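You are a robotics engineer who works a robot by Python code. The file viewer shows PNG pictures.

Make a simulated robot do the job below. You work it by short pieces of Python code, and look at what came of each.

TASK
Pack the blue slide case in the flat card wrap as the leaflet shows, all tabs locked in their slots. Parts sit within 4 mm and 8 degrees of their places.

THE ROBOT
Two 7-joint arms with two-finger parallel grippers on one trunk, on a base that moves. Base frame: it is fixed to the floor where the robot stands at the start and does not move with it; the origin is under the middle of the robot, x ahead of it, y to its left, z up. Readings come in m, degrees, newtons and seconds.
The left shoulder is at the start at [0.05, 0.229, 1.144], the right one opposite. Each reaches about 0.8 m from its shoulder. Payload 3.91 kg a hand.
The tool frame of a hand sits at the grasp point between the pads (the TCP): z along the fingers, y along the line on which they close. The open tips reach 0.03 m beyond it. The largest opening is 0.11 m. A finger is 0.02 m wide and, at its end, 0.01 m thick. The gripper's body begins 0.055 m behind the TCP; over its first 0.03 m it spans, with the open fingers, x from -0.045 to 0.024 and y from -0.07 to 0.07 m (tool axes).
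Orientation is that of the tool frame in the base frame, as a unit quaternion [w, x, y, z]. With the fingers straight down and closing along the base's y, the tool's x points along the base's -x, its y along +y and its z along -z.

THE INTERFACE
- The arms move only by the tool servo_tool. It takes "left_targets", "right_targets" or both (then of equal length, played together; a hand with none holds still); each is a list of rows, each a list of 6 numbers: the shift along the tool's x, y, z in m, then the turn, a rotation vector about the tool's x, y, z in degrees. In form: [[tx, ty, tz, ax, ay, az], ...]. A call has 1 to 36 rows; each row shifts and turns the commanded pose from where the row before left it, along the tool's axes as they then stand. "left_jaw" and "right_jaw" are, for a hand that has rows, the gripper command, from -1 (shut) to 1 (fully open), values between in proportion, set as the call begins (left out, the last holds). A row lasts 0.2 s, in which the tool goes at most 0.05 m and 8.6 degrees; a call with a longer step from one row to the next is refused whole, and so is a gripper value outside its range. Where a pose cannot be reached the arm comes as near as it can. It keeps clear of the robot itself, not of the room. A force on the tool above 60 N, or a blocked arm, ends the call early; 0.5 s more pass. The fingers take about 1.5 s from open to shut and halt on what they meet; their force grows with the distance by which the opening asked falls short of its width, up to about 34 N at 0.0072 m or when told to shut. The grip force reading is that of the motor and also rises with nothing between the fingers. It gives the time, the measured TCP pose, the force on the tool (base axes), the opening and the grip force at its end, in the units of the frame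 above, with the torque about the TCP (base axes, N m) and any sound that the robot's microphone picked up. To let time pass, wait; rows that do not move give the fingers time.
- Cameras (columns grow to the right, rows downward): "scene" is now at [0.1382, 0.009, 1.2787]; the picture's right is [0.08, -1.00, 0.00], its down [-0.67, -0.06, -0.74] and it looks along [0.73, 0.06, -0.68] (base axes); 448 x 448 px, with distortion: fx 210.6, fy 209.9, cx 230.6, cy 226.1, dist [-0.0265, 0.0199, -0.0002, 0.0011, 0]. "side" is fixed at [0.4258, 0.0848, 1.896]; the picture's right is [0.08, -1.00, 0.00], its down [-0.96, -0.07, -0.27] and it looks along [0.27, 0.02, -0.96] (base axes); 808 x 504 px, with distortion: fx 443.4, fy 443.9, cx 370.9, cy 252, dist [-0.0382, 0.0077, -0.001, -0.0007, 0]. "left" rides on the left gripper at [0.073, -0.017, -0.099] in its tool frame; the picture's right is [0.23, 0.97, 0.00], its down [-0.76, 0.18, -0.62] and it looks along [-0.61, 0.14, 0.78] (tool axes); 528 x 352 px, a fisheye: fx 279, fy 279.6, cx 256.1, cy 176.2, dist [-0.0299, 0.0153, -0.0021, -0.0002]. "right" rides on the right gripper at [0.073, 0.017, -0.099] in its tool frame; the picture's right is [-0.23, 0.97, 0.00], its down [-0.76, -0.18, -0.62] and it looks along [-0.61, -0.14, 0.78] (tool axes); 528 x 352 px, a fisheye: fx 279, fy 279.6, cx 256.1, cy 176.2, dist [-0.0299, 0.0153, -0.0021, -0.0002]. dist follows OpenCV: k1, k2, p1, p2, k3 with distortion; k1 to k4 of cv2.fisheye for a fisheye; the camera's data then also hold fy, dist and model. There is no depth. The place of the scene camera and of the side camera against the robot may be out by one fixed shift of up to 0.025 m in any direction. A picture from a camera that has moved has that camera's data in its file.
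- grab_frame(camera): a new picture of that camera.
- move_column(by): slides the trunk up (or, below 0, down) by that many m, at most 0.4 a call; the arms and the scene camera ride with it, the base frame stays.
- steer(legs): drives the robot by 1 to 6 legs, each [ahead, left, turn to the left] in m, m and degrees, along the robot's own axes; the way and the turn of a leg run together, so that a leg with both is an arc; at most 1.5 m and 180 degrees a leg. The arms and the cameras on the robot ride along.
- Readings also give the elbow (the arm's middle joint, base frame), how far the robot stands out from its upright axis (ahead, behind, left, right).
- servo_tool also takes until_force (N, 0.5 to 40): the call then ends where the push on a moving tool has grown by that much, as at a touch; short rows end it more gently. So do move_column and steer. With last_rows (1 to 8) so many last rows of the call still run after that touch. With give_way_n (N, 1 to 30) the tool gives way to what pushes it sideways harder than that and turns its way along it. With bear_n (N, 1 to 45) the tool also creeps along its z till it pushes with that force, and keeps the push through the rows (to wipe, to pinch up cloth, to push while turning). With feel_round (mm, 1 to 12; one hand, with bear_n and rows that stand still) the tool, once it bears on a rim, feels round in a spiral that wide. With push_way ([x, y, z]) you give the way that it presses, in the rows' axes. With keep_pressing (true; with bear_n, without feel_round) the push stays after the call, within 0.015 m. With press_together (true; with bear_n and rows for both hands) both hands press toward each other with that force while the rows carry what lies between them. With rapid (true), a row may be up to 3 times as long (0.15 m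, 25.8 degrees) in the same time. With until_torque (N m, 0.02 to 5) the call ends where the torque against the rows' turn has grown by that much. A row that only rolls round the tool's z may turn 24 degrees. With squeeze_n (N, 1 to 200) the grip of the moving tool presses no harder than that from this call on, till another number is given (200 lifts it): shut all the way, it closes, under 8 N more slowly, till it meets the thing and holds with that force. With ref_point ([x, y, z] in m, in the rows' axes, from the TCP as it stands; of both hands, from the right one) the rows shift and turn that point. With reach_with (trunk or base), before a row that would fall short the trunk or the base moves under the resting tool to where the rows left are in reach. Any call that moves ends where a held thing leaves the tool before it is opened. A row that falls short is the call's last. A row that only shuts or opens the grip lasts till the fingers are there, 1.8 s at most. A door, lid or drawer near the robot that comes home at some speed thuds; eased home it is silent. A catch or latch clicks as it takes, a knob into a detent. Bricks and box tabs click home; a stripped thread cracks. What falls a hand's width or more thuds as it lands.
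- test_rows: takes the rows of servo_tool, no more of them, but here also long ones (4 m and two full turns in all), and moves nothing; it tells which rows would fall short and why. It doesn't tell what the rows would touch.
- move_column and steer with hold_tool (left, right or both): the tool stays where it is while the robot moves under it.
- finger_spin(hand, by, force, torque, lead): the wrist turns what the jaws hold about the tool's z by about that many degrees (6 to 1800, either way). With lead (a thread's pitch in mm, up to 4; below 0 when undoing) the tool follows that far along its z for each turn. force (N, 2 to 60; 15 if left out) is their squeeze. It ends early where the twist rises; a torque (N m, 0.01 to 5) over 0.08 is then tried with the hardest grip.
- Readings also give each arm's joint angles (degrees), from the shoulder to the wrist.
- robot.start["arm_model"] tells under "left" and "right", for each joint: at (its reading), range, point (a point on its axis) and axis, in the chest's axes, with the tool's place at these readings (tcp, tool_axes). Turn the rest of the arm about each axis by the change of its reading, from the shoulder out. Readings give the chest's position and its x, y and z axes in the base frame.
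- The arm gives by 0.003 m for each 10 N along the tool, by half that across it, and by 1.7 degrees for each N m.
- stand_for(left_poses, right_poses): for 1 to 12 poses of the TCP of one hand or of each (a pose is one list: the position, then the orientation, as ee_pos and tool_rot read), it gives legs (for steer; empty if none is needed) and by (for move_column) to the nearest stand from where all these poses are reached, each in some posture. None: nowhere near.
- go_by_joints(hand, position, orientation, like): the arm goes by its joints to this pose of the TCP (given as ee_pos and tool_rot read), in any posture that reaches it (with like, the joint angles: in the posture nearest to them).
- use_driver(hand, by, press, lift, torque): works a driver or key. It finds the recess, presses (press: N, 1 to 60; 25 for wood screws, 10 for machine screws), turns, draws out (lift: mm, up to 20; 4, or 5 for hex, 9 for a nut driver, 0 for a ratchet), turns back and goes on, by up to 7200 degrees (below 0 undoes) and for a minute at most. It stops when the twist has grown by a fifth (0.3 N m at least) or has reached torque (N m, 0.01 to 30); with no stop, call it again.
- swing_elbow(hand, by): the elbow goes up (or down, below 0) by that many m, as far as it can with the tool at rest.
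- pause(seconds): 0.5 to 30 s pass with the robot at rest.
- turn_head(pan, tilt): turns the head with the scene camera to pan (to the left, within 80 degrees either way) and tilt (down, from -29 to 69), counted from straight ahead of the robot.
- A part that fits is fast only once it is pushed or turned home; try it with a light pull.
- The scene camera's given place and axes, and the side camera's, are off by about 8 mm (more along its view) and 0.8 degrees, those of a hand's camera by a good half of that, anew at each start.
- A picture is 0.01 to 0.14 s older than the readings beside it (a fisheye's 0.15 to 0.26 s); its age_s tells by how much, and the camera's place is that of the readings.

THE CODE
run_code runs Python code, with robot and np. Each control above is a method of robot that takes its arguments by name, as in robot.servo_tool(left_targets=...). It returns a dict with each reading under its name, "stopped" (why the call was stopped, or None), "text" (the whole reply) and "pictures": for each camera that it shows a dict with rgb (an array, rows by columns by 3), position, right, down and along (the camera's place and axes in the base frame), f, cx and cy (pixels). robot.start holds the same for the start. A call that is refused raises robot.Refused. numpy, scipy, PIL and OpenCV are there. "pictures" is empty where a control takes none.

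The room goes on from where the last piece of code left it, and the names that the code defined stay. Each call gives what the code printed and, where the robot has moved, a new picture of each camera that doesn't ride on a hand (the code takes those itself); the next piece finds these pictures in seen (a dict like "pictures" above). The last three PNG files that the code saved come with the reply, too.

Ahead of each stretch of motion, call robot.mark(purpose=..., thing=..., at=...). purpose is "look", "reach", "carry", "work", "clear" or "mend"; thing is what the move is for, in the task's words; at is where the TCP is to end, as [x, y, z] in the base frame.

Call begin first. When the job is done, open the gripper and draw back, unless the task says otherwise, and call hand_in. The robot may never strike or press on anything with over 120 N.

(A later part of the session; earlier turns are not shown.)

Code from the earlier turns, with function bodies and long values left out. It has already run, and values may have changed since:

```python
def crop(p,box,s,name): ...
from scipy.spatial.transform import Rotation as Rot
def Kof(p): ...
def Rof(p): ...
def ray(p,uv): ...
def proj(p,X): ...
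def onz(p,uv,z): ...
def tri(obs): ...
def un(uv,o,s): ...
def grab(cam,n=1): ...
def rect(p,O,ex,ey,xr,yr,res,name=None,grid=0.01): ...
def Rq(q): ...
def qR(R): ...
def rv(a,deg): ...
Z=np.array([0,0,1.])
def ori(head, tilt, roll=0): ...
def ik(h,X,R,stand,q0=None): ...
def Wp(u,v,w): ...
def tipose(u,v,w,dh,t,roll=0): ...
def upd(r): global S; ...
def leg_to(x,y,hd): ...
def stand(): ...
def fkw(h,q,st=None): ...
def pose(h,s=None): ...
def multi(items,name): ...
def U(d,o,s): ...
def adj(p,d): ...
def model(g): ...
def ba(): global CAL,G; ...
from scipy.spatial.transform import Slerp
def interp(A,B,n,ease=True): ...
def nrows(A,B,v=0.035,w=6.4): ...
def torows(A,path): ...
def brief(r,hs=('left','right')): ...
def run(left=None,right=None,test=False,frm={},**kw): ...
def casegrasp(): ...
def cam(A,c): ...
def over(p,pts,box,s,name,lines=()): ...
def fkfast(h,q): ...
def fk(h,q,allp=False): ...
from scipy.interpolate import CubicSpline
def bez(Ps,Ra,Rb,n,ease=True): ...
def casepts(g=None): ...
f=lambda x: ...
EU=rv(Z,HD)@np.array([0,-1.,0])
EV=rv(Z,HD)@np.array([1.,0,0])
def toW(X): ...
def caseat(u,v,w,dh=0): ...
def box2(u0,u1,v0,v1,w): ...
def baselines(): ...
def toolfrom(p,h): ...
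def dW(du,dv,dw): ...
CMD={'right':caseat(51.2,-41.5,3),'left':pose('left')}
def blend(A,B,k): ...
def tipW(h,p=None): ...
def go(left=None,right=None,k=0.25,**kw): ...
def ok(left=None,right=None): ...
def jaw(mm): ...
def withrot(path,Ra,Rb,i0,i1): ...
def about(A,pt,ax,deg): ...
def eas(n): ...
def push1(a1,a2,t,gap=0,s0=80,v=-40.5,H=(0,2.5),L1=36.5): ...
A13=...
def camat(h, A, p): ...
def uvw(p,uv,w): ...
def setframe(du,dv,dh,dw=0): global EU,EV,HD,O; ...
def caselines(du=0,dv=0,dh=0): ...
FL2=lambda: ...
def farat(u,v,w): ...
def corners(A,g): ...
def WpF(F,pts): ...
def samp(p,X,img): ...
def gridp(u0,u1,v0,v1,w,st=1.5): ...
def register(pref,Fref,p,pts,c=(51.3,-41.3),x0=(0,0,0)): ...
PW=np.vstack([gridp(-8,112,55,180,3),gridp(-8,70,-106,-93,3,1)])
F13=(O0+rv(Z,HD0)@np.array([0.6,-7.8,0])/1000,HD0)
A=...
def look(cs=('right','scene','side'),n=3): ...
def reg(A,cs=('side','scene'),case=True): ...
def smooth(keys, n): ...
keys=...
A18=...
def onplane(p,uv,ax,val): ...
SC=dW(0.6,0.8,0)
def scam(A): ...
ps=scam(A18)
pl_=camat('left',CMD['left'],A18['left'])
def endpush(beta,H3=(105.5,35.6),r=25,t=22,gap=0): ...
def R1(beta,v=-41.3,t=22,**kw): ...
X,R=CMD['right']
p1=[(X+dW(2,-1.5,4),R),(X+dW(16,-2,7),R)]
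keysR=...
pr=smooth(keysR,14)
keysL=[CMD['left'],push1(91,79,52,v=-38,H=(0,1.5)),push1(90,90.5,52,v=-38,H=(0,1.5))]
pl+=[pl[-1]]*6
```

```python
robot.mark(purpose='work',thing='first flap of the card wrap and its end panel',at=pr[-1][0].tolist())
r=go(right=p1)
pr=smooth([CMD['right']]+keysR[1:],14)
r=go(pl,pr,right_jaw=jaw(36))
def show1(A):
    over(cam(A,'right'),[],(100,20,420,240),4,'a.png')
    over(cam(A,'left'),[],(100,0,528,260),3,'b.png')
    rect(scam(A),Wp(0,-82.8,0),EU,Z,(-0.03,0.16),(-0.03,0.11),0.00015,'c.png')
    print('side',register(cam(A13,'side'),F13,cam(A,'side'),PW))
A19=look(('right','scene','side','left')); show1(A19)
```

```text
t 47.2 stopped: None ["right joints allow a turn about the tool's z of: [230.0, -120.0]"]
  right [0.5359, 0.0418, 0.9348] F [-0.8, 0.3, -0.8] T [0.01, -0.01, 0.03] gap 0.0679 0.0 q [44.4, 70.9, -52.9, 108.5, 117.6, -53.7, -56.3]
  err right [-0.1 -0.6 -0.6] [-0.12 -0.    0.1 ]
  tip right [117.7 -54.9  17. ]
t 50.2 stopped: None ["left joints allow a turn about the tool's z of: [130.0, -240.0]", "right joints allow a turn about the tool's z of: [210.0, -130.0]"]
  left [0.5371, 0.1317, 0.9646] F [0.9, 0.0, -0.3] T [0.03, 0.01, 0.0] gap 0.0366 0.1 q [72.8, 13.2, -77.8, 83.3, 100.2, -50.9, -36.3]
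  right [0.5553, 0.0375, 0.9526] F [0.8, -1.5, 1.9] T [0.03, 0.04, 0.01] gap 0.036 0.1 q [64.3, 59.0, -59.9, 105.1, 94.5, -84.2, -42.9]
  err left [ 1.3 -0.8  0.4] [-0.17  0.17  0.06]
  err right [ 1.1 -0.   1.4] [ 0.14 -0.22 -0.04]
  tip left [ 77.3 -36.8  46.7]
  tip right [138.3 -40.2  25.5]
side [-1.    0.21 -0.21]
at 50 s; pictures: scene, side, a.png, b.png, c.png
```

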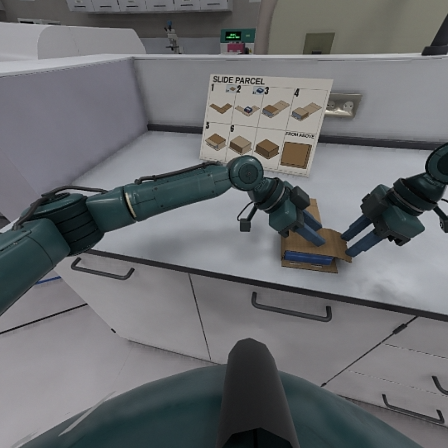

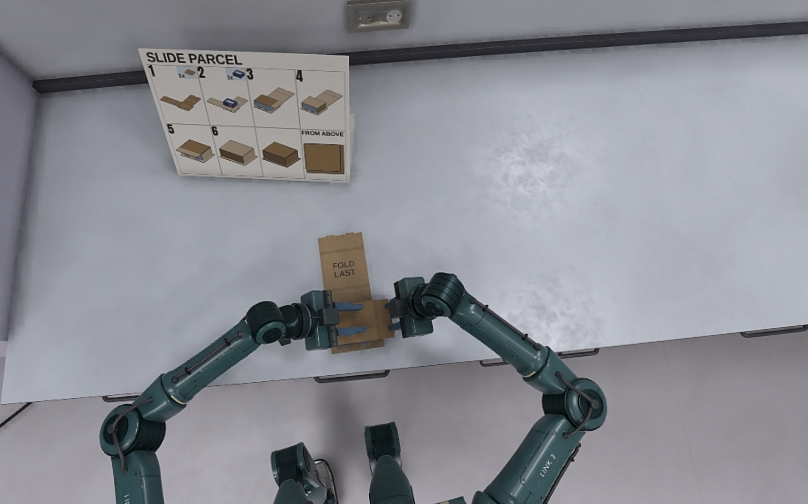

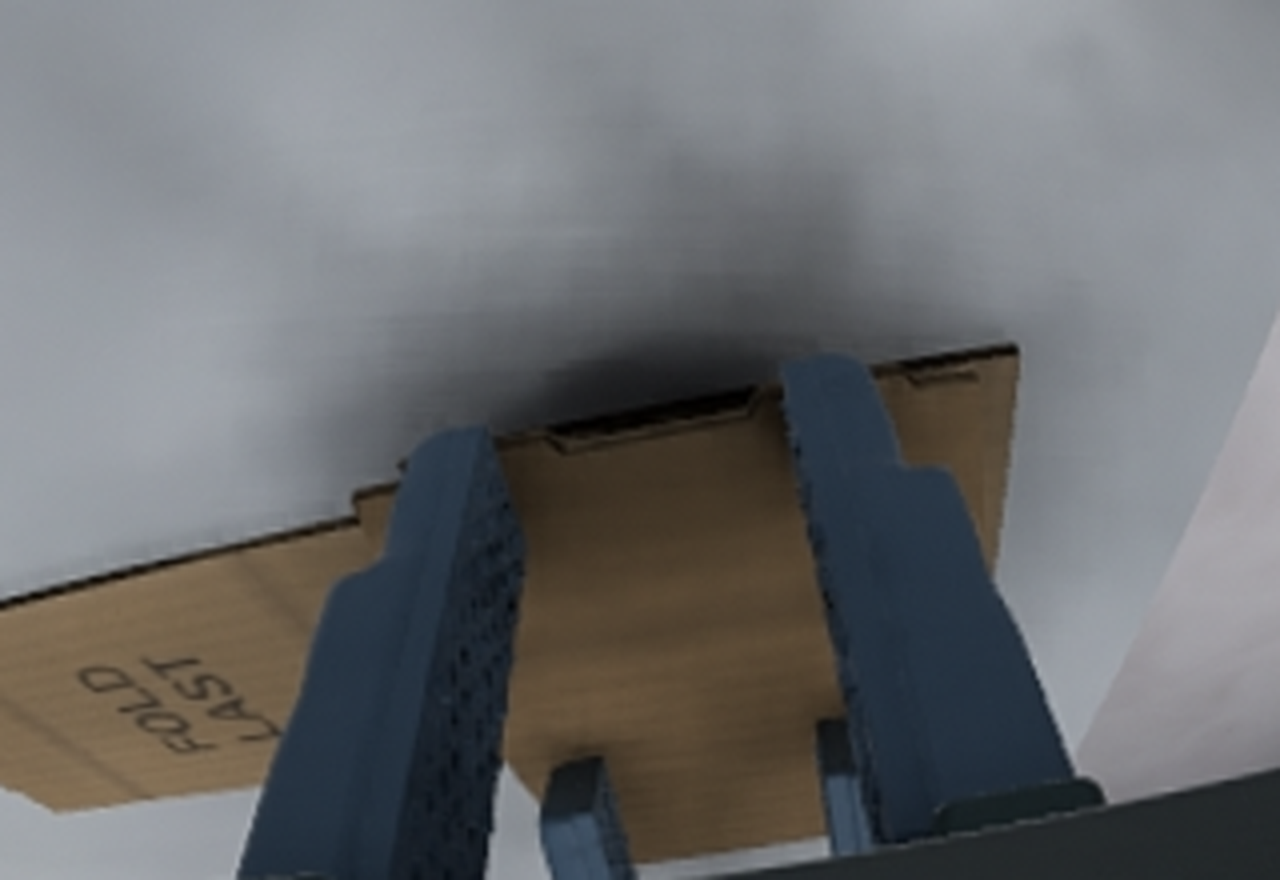

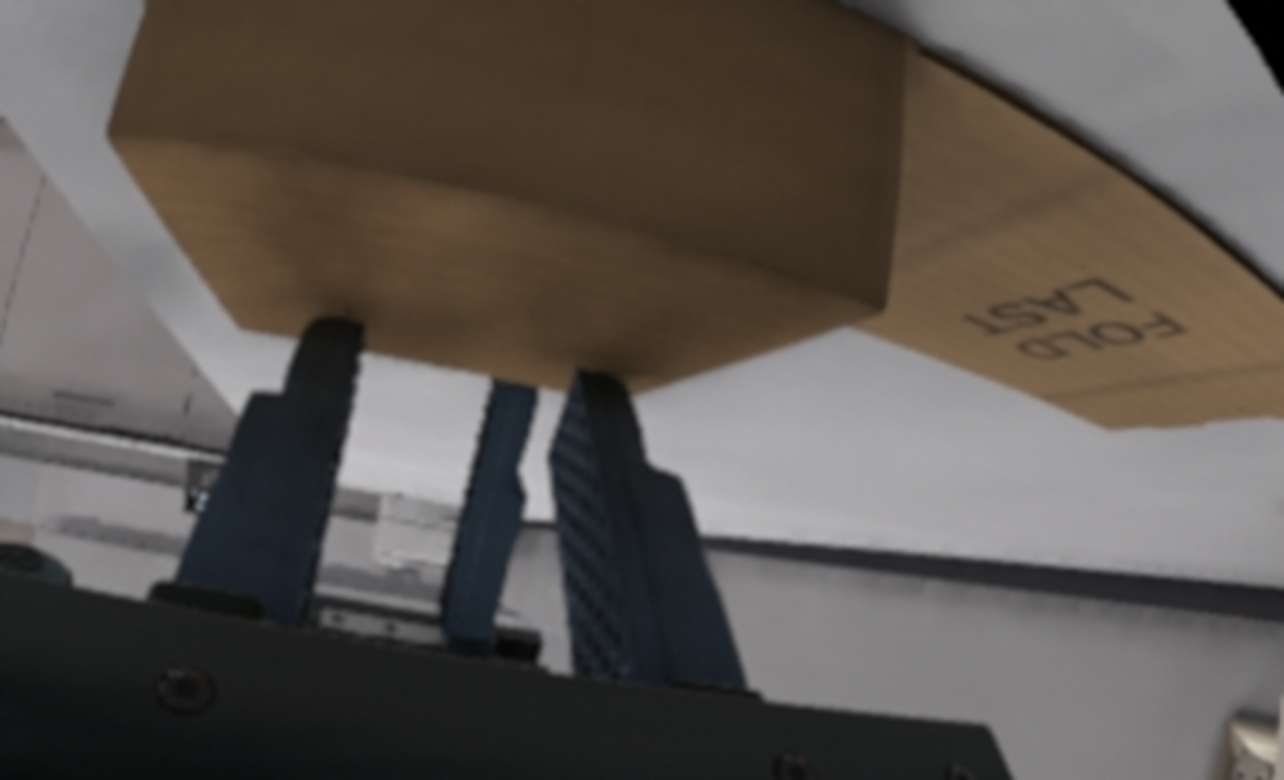

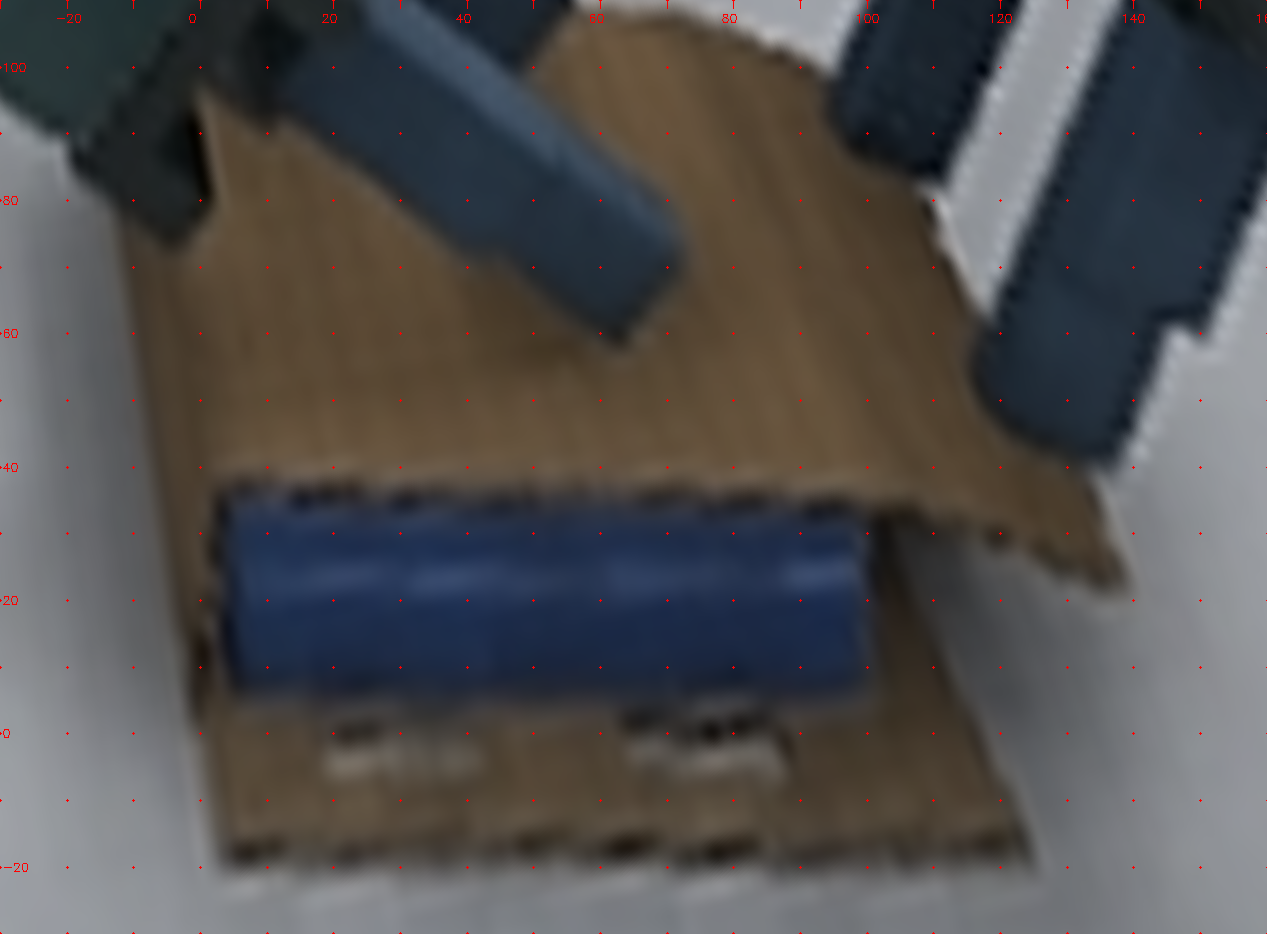

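```python
pl_=camat('left',CMD['left'],A19['left'])
for w in [36,37,38,39,40]: print(w,[uvw(pl_,un(q,(100,0),3),w) for q in [(108,135),(887,310),(240,328),(640,393)]])
pr_=camat('right',CMD['right'],A19['right'])
print([uvw(pr_,un(q,(100,20),4),3) for q in [(352,501),(1019,353)]])
print([uvw(pr_,un(q,(100,20),4),23.5) for q in [(562,455),(752,415),(978,380)]])
print([onplane(pr_,un(q,(100,20),4),0,70.5) for q in [(602,757),(818,720)]])
```

```text
36 [array([  9.8, -86.3,  36. ]), array([ 8.9,  2.9, 36. ]), array([113.5, -85.3,  36. ]), array([96. ,  1.9, 36. ])]
37 [array([  7.4, -85.3,  37. ]), array([ 6.5,  1.3, 37. ]), array([108. , -84.3,  37. ]), array([91. ,  0.2, 37. ])]
38 [array([  5. , -84.3,  38. ]), array([ 4.1, -0.4, 38. ]), array([102.4, -83.3,  38. ]), array([86. , -1.4, 38. ])]
39 [array([  2.5, -83.3,  39. ]), array([ 1.7, -2.1, 39. ]), array([ 96.9, -82.3,  39. ]), array([81., -3., 39.])]
40 [array([  0.1, -82.2,  40. ]), array([-0.7, -3.7, 40. ]), array([ 91.3, -81.3,  40. ]), array([76. , -4.6, 40. ])]
[array([115.5,  10.7,   3. ]), array([120.5, -96.8,   3. ])]
[array([141. , -30.5,  23.5]), array([141.7, -54.8,  23.5]), array([141. , -83.6,  23.5])]
[array([ 70.5, -18.4,  34.6]), array([ 70.5, -56.8,  34.3])]
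at 50 s; pictures: none, as the robot has not moved
```

```python
B=tipose(83,-42.6,33.5,-90,52)
robot.mark(purpose='reach',thing='top panel of the first flap',at=B[0].tolist())
r=go(left=interp(CMD['left'],tipose(81,-42.6,47.5,-90,52),4),left_jaw=jaw(94),k=0)
if r['left_finger_gap']>0.090:
    r=go(left=interp(CMD['left'],B,2),k=0)
    A20=look(('right','scene','side','left')); 
    if np.linalg.norm(r['left_ft_force'])<2.5:
        r=go(left=[B],left_jaw=-1,squeeze_n=14,k=0); brief(r,['right'])
A21=look(('right','scene','side','left')); show1(A21)
```

```text
t 51.4 stopped: None ["left joints allow a turn about the tool's z of: [130.0, -240.0]"]
  left [0.5328, 0.1261, 0.9635] F [-0.4, 0.4, -0.5] T [0.01, 0.0, -0.02] gap 0.0939 0.1 q [72.8, 13.0, -78.1, 84.3, 99.3, -50.3, -34.9]
  err left [ 0.5 -0.8 -1.8] [-0.17  0.17  0.06]
  tip left [ 81.8 -42.2  45.6]
t 52.2 stopped: None ["left joints allow a turn about the tool's z of: [130.0, -240.0]"]
  left [0.5334, 0.1243, 0.9506] F [-0.1, -0.4, -0.8] T [0.01, 0.03, 0.01] gap 0.0939 0.0 q [71.5, 12.5, -78.5, 83.4, 98.7, -49.6, -36.0]
  err left [ 0.6 -0.6 -0.7] [0.13 0.11 0.09]
  tip left [ 83.7 -42.2  32.8]
t 53.3 stopped: None ["left joints allow a turn about the tool's z of: [130.0, -240.0]"]
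  left [0.5332, 0.1244, 0.9508] F [0.4, 0.0, -0.6] T [-0.02, -0.02, 0.04] gap 0.083 12.5 q [71.4, 12.5, -78.5, 83.5, 98.7, -49.6, -36.0]
  err left [ 0.4 -0.5 -0.5] [-0.06  0.06  0.08]
  tip left [ 83.6 -42.3  33. ]
t 53.3 stopped: None ["left joints allow a turn about the tool's z of: [130.0, -240.0]"]
  right [0.5553, 0.0372, 0.9523] F [0.6, 0.3, 1.5] T [-0.02, 0.01, -0.02] gap 0.0357 0.0 q [64.3, 59.0, -59.9, 105.1, 94.5, -84.3, -42.9]
side [-1.28 -0.42 -0.31]
at 53 s; pictures: scene, side, a.png, b.png, c.png
```

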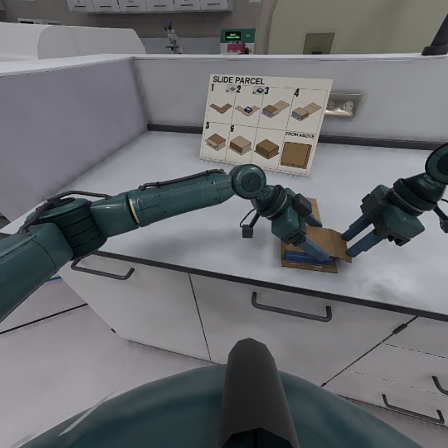

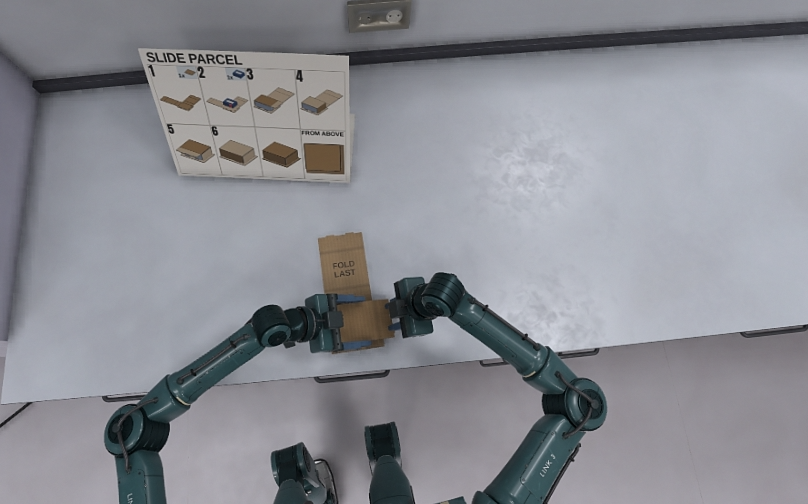

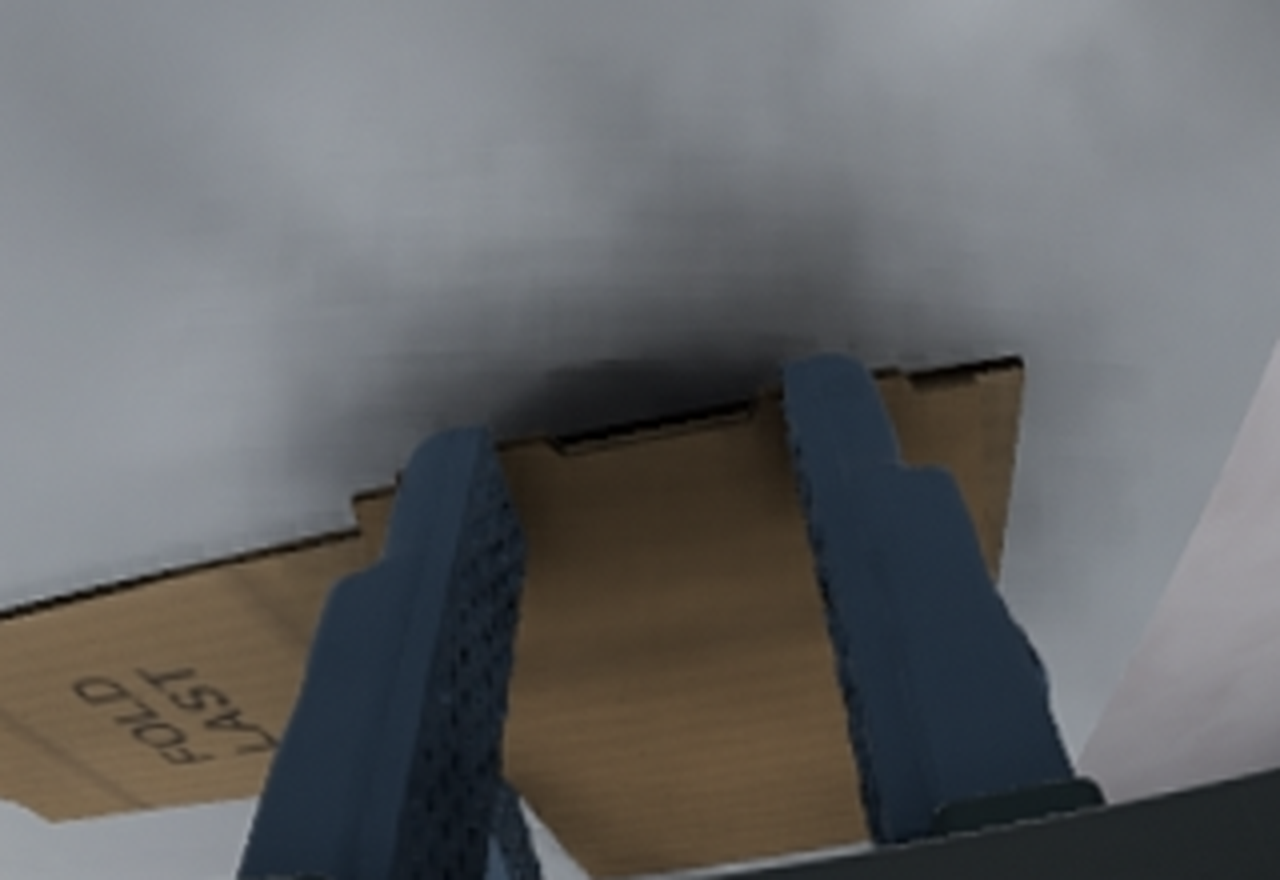

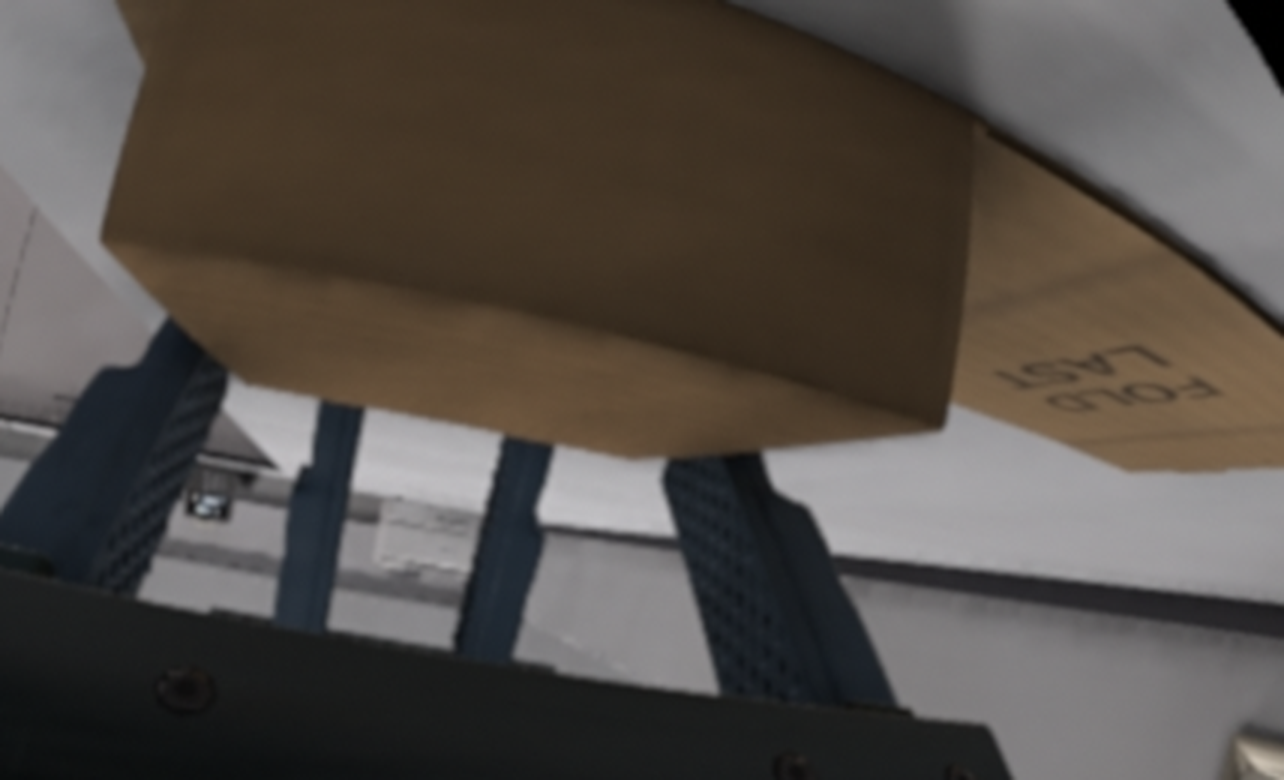

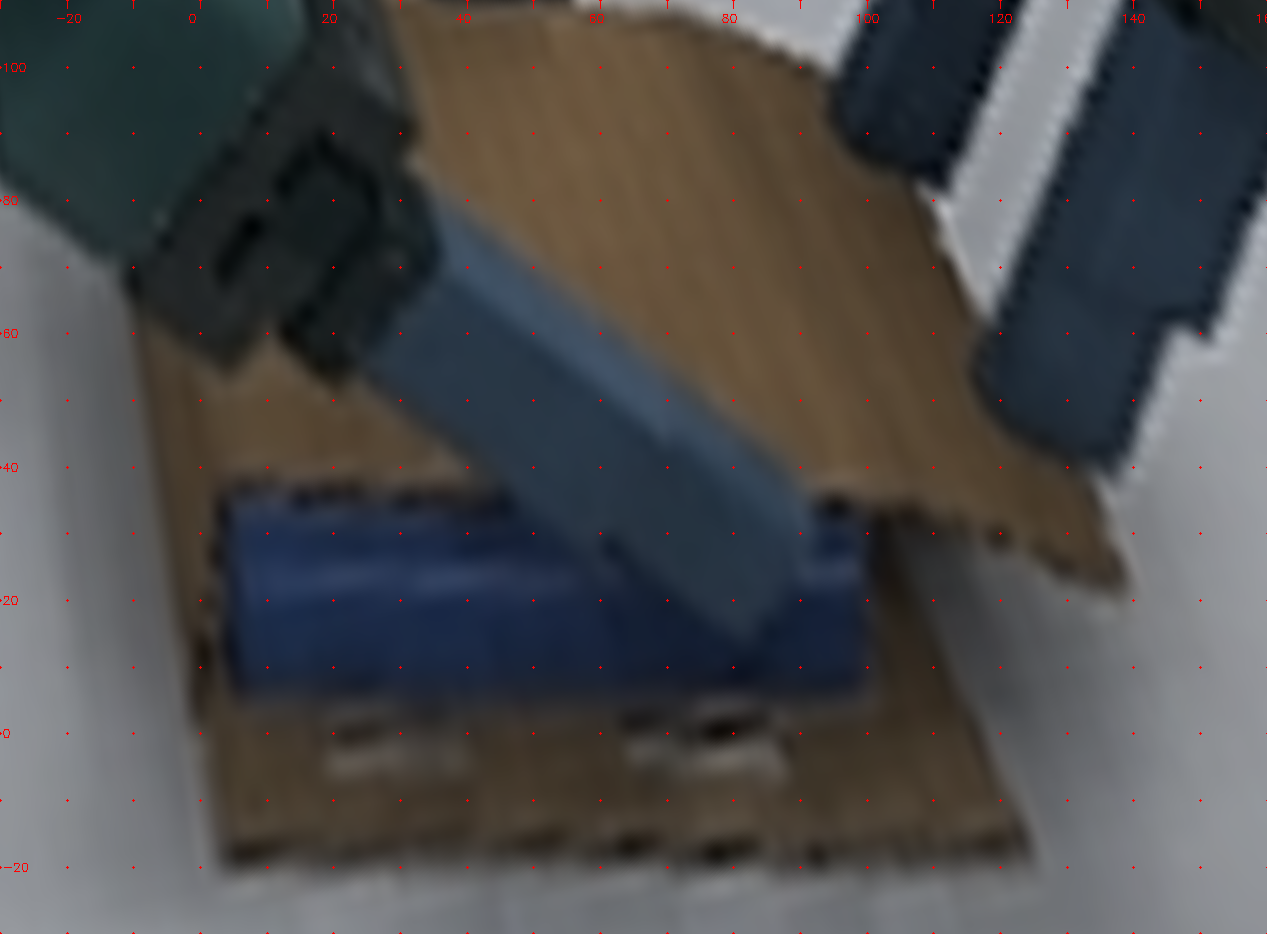

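```python
L0=CMD['left']; n=9; ss=eas(n)
pl=[about(L0,Wp(1,0,36.5),EV,-4.3*min(1,1.8*s)) for s in ss]
pr=[R1(20+62*s,H3=(106,34+7.9*min(1,1.8*s)),r=24) for s in ss]
print(np.array([np.r_[tipW('left',a),corners(b,36)[1],corners(b,36)[0]] for a,b in zip(pl,pr)]))
if ok(pl,pr):
    robot.mark(purpose='work',thing='end panel and tabs of the first flap',at=R1(90,H3=(105,36),r=24)[0].tolist())
    r=go(pl,pr,k=0)
    A22=look(('right','scene','side','left')); show1(A22)
```

```text
[[ 83.  -42.6  34.2 128.5 -13.3  26.5 146.3 -13.3  19.3]
 [ 83.  -42.6  35.3 127.5 -13.3  25.6 145.3 -13.3  18.4]
 [ 83.1 -42.6  36.7 125.9 -13.3  24.5 143.7 -13.3  17.4]
 [ 83.  -42.6  38.2 123.6 -13.3  23.7 141.4 -13.3  16.5]
 [ 83.  -42.6  39.7 120.8 -13.3  23.  138.6 -13.3  15.8]
 [ 83.  -42.6  39.7 117.8 -13.3  21.  135.6 -13.3  13.8]
 [ 83.  -42.6  39.7 114.9 -13.3  19.6 132.7 -13.3  12.4]
 [ 83.  -42.6  39.7 112.5 -13.3  18.7 130.3 -13.3  11.5]
 [ 83.  -42.6  39.7 110.8 -13.3  18.3 128.6 -13.3  11.1]]
every row is in reach
t 55.5 stopped: None ["left joints allow a turn about the tool's z of: [130.0, -240.0]", "right joints allow a turn about the tool's z of: [210.0, -130.0]"]
  left [0.5327, 0.1281, 0.955] F [-0.3, 2.2, -0.1] T [0.01, 0.09, 0.03] gap 0.083 12.3 q [68.8, 13.8, -76.0, 84.1, 100.6, -48.0, -39.6]
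  right [0.5481, 0.0548, 0.9412] F [1.0, -3.1, -0.3] T [-0.06, 0.02, 0.0] gap 0.0359 0.0 q [63.6, 56.6, -60.9, 105.8, 92.1, -83.1, -40.2]
  err left [ 0.2  1.9 -0.6] [ 0.04 -0.09  0.15]
  err right [-2.  -0.7 -0.7] [0.12 0.11 0.05]
  tip left [ 81.3 -42.   39.1]
  tip right [120.  -43.3  14. ]
side [-2.22  0.86 -0.41]
at 56 s; pictures: scene, side, a.png, b.png, c.png
```

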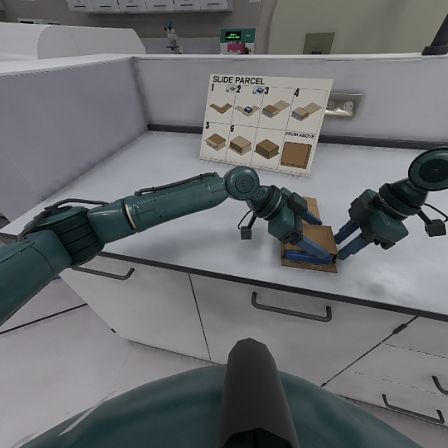

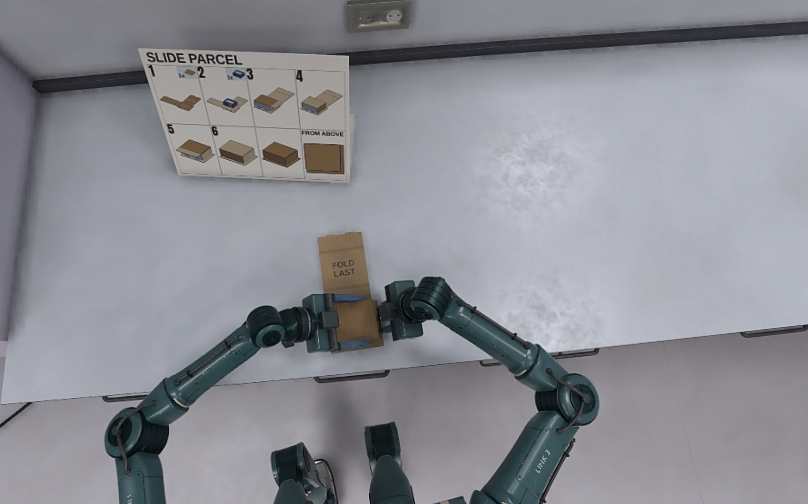

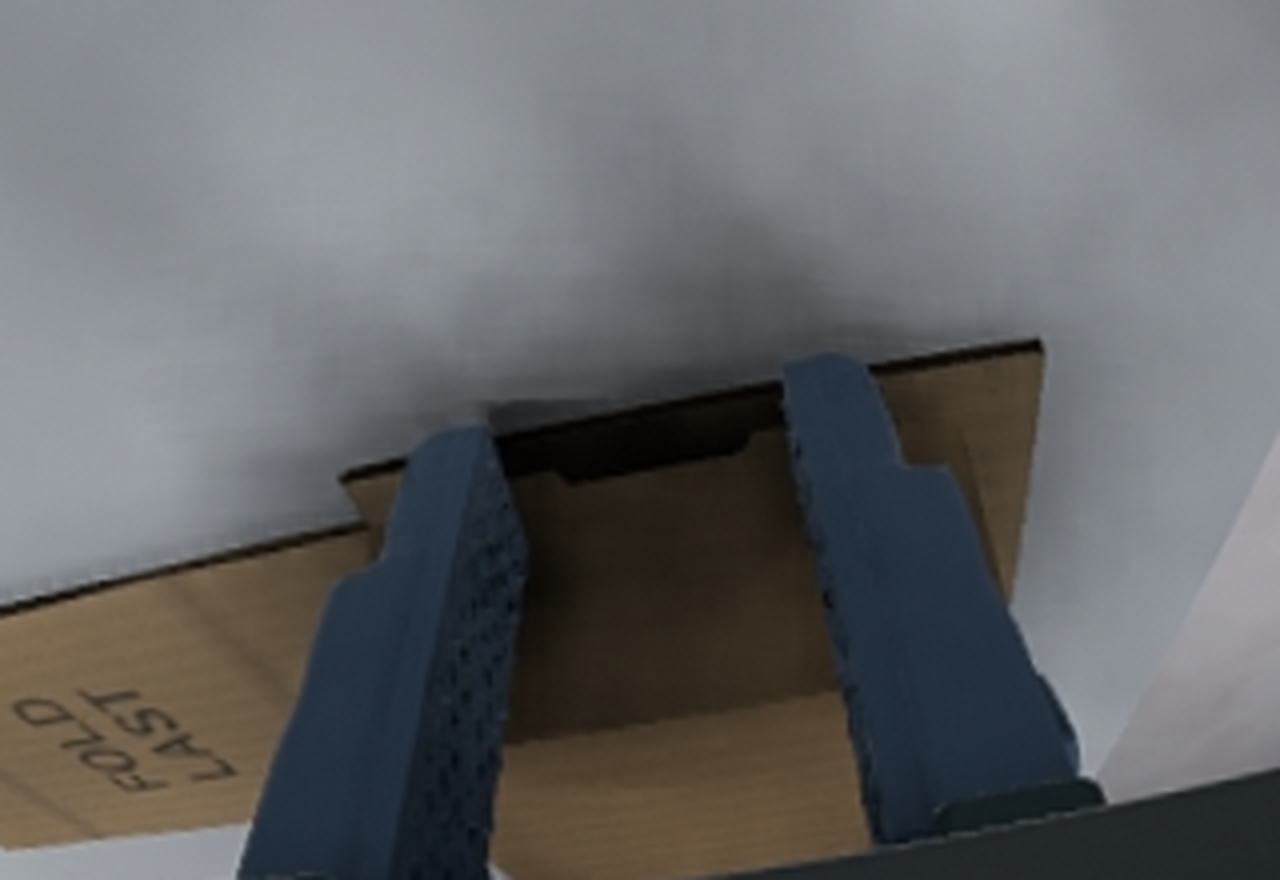

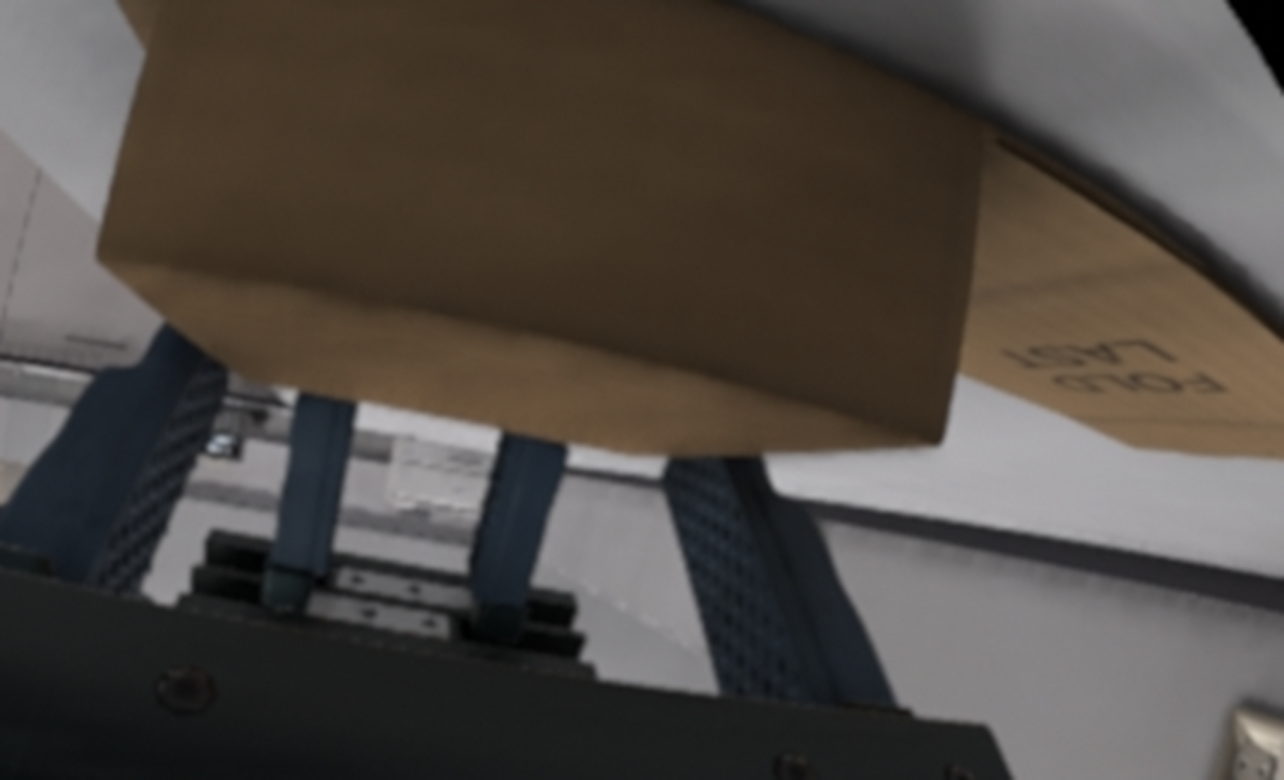

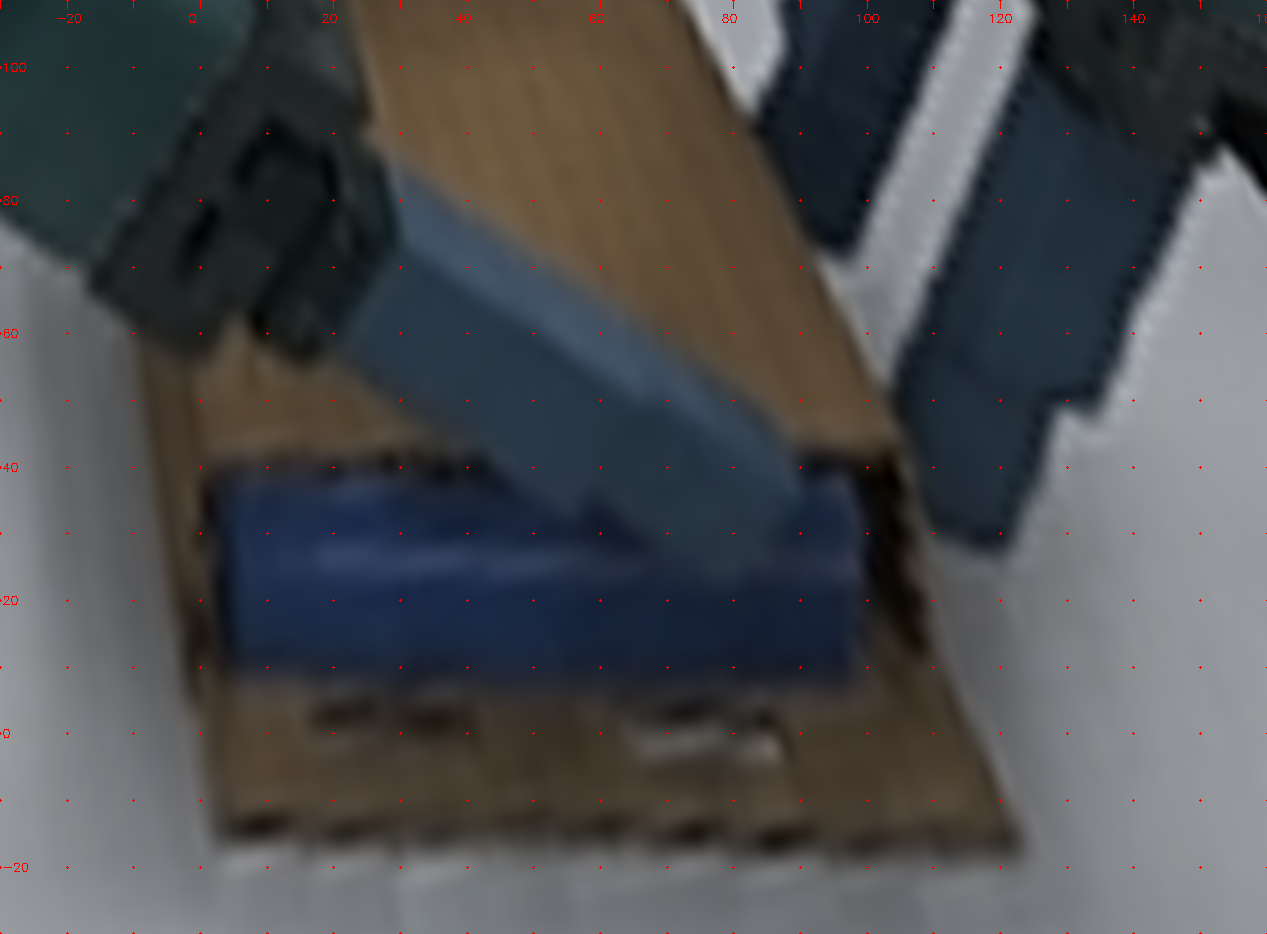

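```python
def bright(p,g=0.55): return {**p,'rgb':(255*(p['rgb']/255.)**g).astype(np.uint8)}
pr_=camat('right',CMD['right'],grab('right',8))
for w in [2,3,4]: print([uvw(pr_,un(q,(100,20),4),w) for q in [(342,481),(1045,350),(640,420)]])
def onpl(p,uv,P0,nn):
    o,d=ray(p,uv); a=toW(o); b=toW(o+d)-a; return (a+b*((np.array(P0)-a)@nn)/(b@nn)).round(1)
c=corners(CMD['right'],36)[3]; nn=np.array([np.sin(np.radians(80)),0,np.cos(np.radians(80))]); print(c)
print([onpl(pr_,un(q,(100,20),4),c,nn) for q in [(556,471),(752,433),(570,487),(740,453),(510,745),(835,690)]])
over(bright(pr_),[],(175,95,375,205),7,'a.png',baselines())
crop(bright(grab('scene',8)),(315,235,355,280),22,'b.png')
```

```text
[array([112.9,   4.6,   2. ]), array([112.2, -97.6,   2. ]), array([112.2, -39.8,   2. ])]
[array([114.1,   4. ,   3. ]), array([113.4, -97.2,   3. ]), array([113.3, -39.9,   3. ])]
[array([115.3,   3.4,   4. ]), array([114.6, -96.8,   4. ]), array([114.5, -40.1,   4. ])]
[110.8 -23.3  18.3]
[array([112.6, -27.6,   8.3]), array([112.6, -54.6,   8.2]), array([112.1, -29.3,  11.1]), array([112.1, -52.5,  10.8]), array([106.2, -18. ,  44.4]), array([106.2, -59.1,  44.3])]
at 56 s; pictures: a.png, b.png
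```

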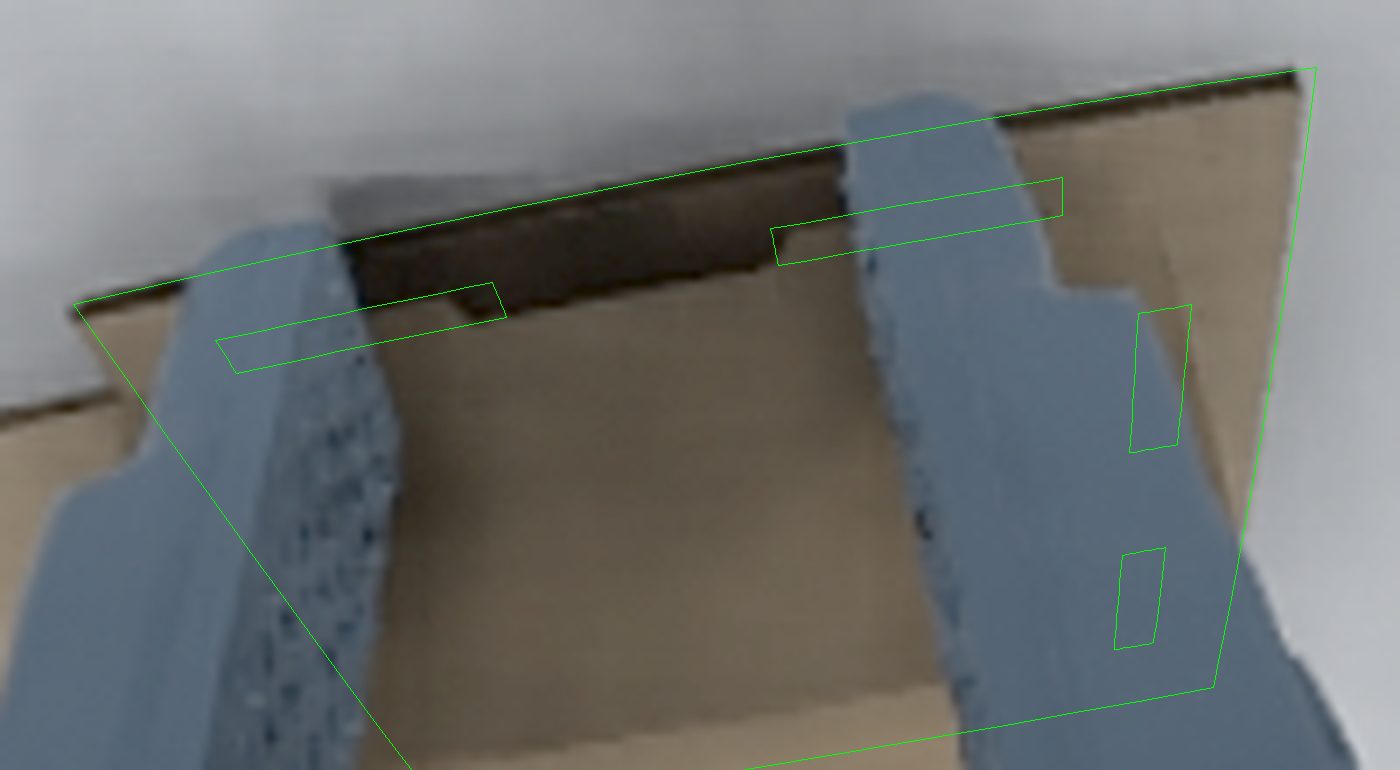

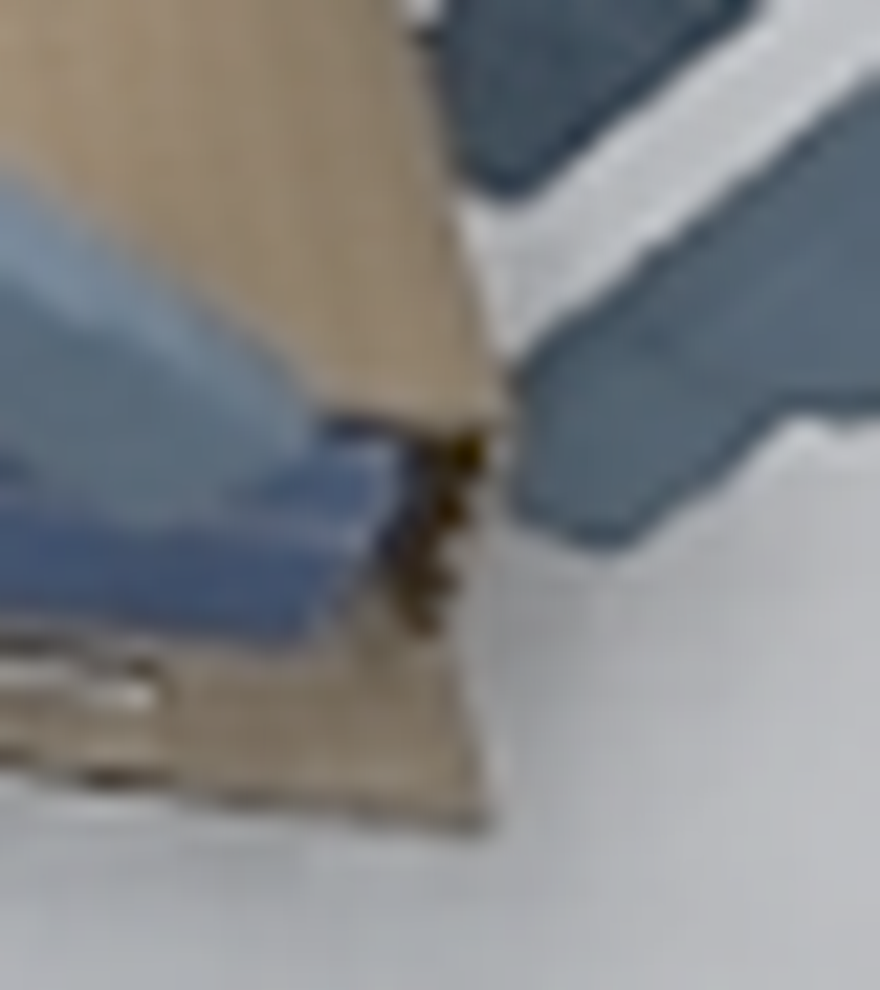

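```python
L1_=CMD['left']; R1_=CMD['right']
def sh(A,du,dv,dw): return (A[0]+dW(du,dv,dw),A[1])
pl=[about(sh(L1_,0,0,-2.4*s),Wp(0,0,36.5),EV,0.6*s) for s in (0.2,0.6,1,1)]
pr=[sh(R1_,-5*a,0,-3.8*s) for a,s in ((0.45,0.2),(0.85,0.6),(1,1),(1,1))]
r=go(pl,pr,k=0)
def show2():
    global A
    A=look(('right','scene','side','left'),6)
    p=camat('right',CMD['right'],A['right'])
    over(bright(p,0.45),[],(175,95,375,205),7,'a.png')
    crop(bright(A['scene']),(315,235,355,280),22,'b.png')
    rect(scam(A),Wp(0,-82.8,0),EU,Z,(-0.03,0.16),(-0.03,0.07),0.00015,'c.png')
    print('side',register(cam(A13,'side'),F13,cam(A,'side'),PW))
show2()
```

```text
t 56.8 stopped: None ["left joints allow a turn about the tool's z of: [130.0, -240.0]", "right joints allow a turn about the tool's z of: [210.0, -130.0]"]
  left [0.5321, 0.1273, 0.9532] F [0.3, 4.0, 1.5] T [0.18, -0.01, 0.0] gap 0.083 12.3 q [69.0, 13.8, -76.4, 84.1, 100.2, -48.2, -39.1]
  right [0.5482, 0.0591, 0.9384] F [0.7, -3.0, -0.3] T [-0.08, -0.03, 0.03] gap 0.0359 0.1 q [63.4, 56.0, -61.2, 105.8, 91.5, -82.8, -39.7]
  err left [-0.4  1.2  0.6] [-0.02  0.12  0.04]
  err right [-0.8 -1.2  0.3] [0.12 0.11 0.05]
  tip left [ 81.7 -42.7  36.9]
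  tip right [115.8 -42.3  11.2]
side [-2.25 -0.21 -0.47]
at 57 s; pictures: scene, side, a.png, b.png, c.png
```

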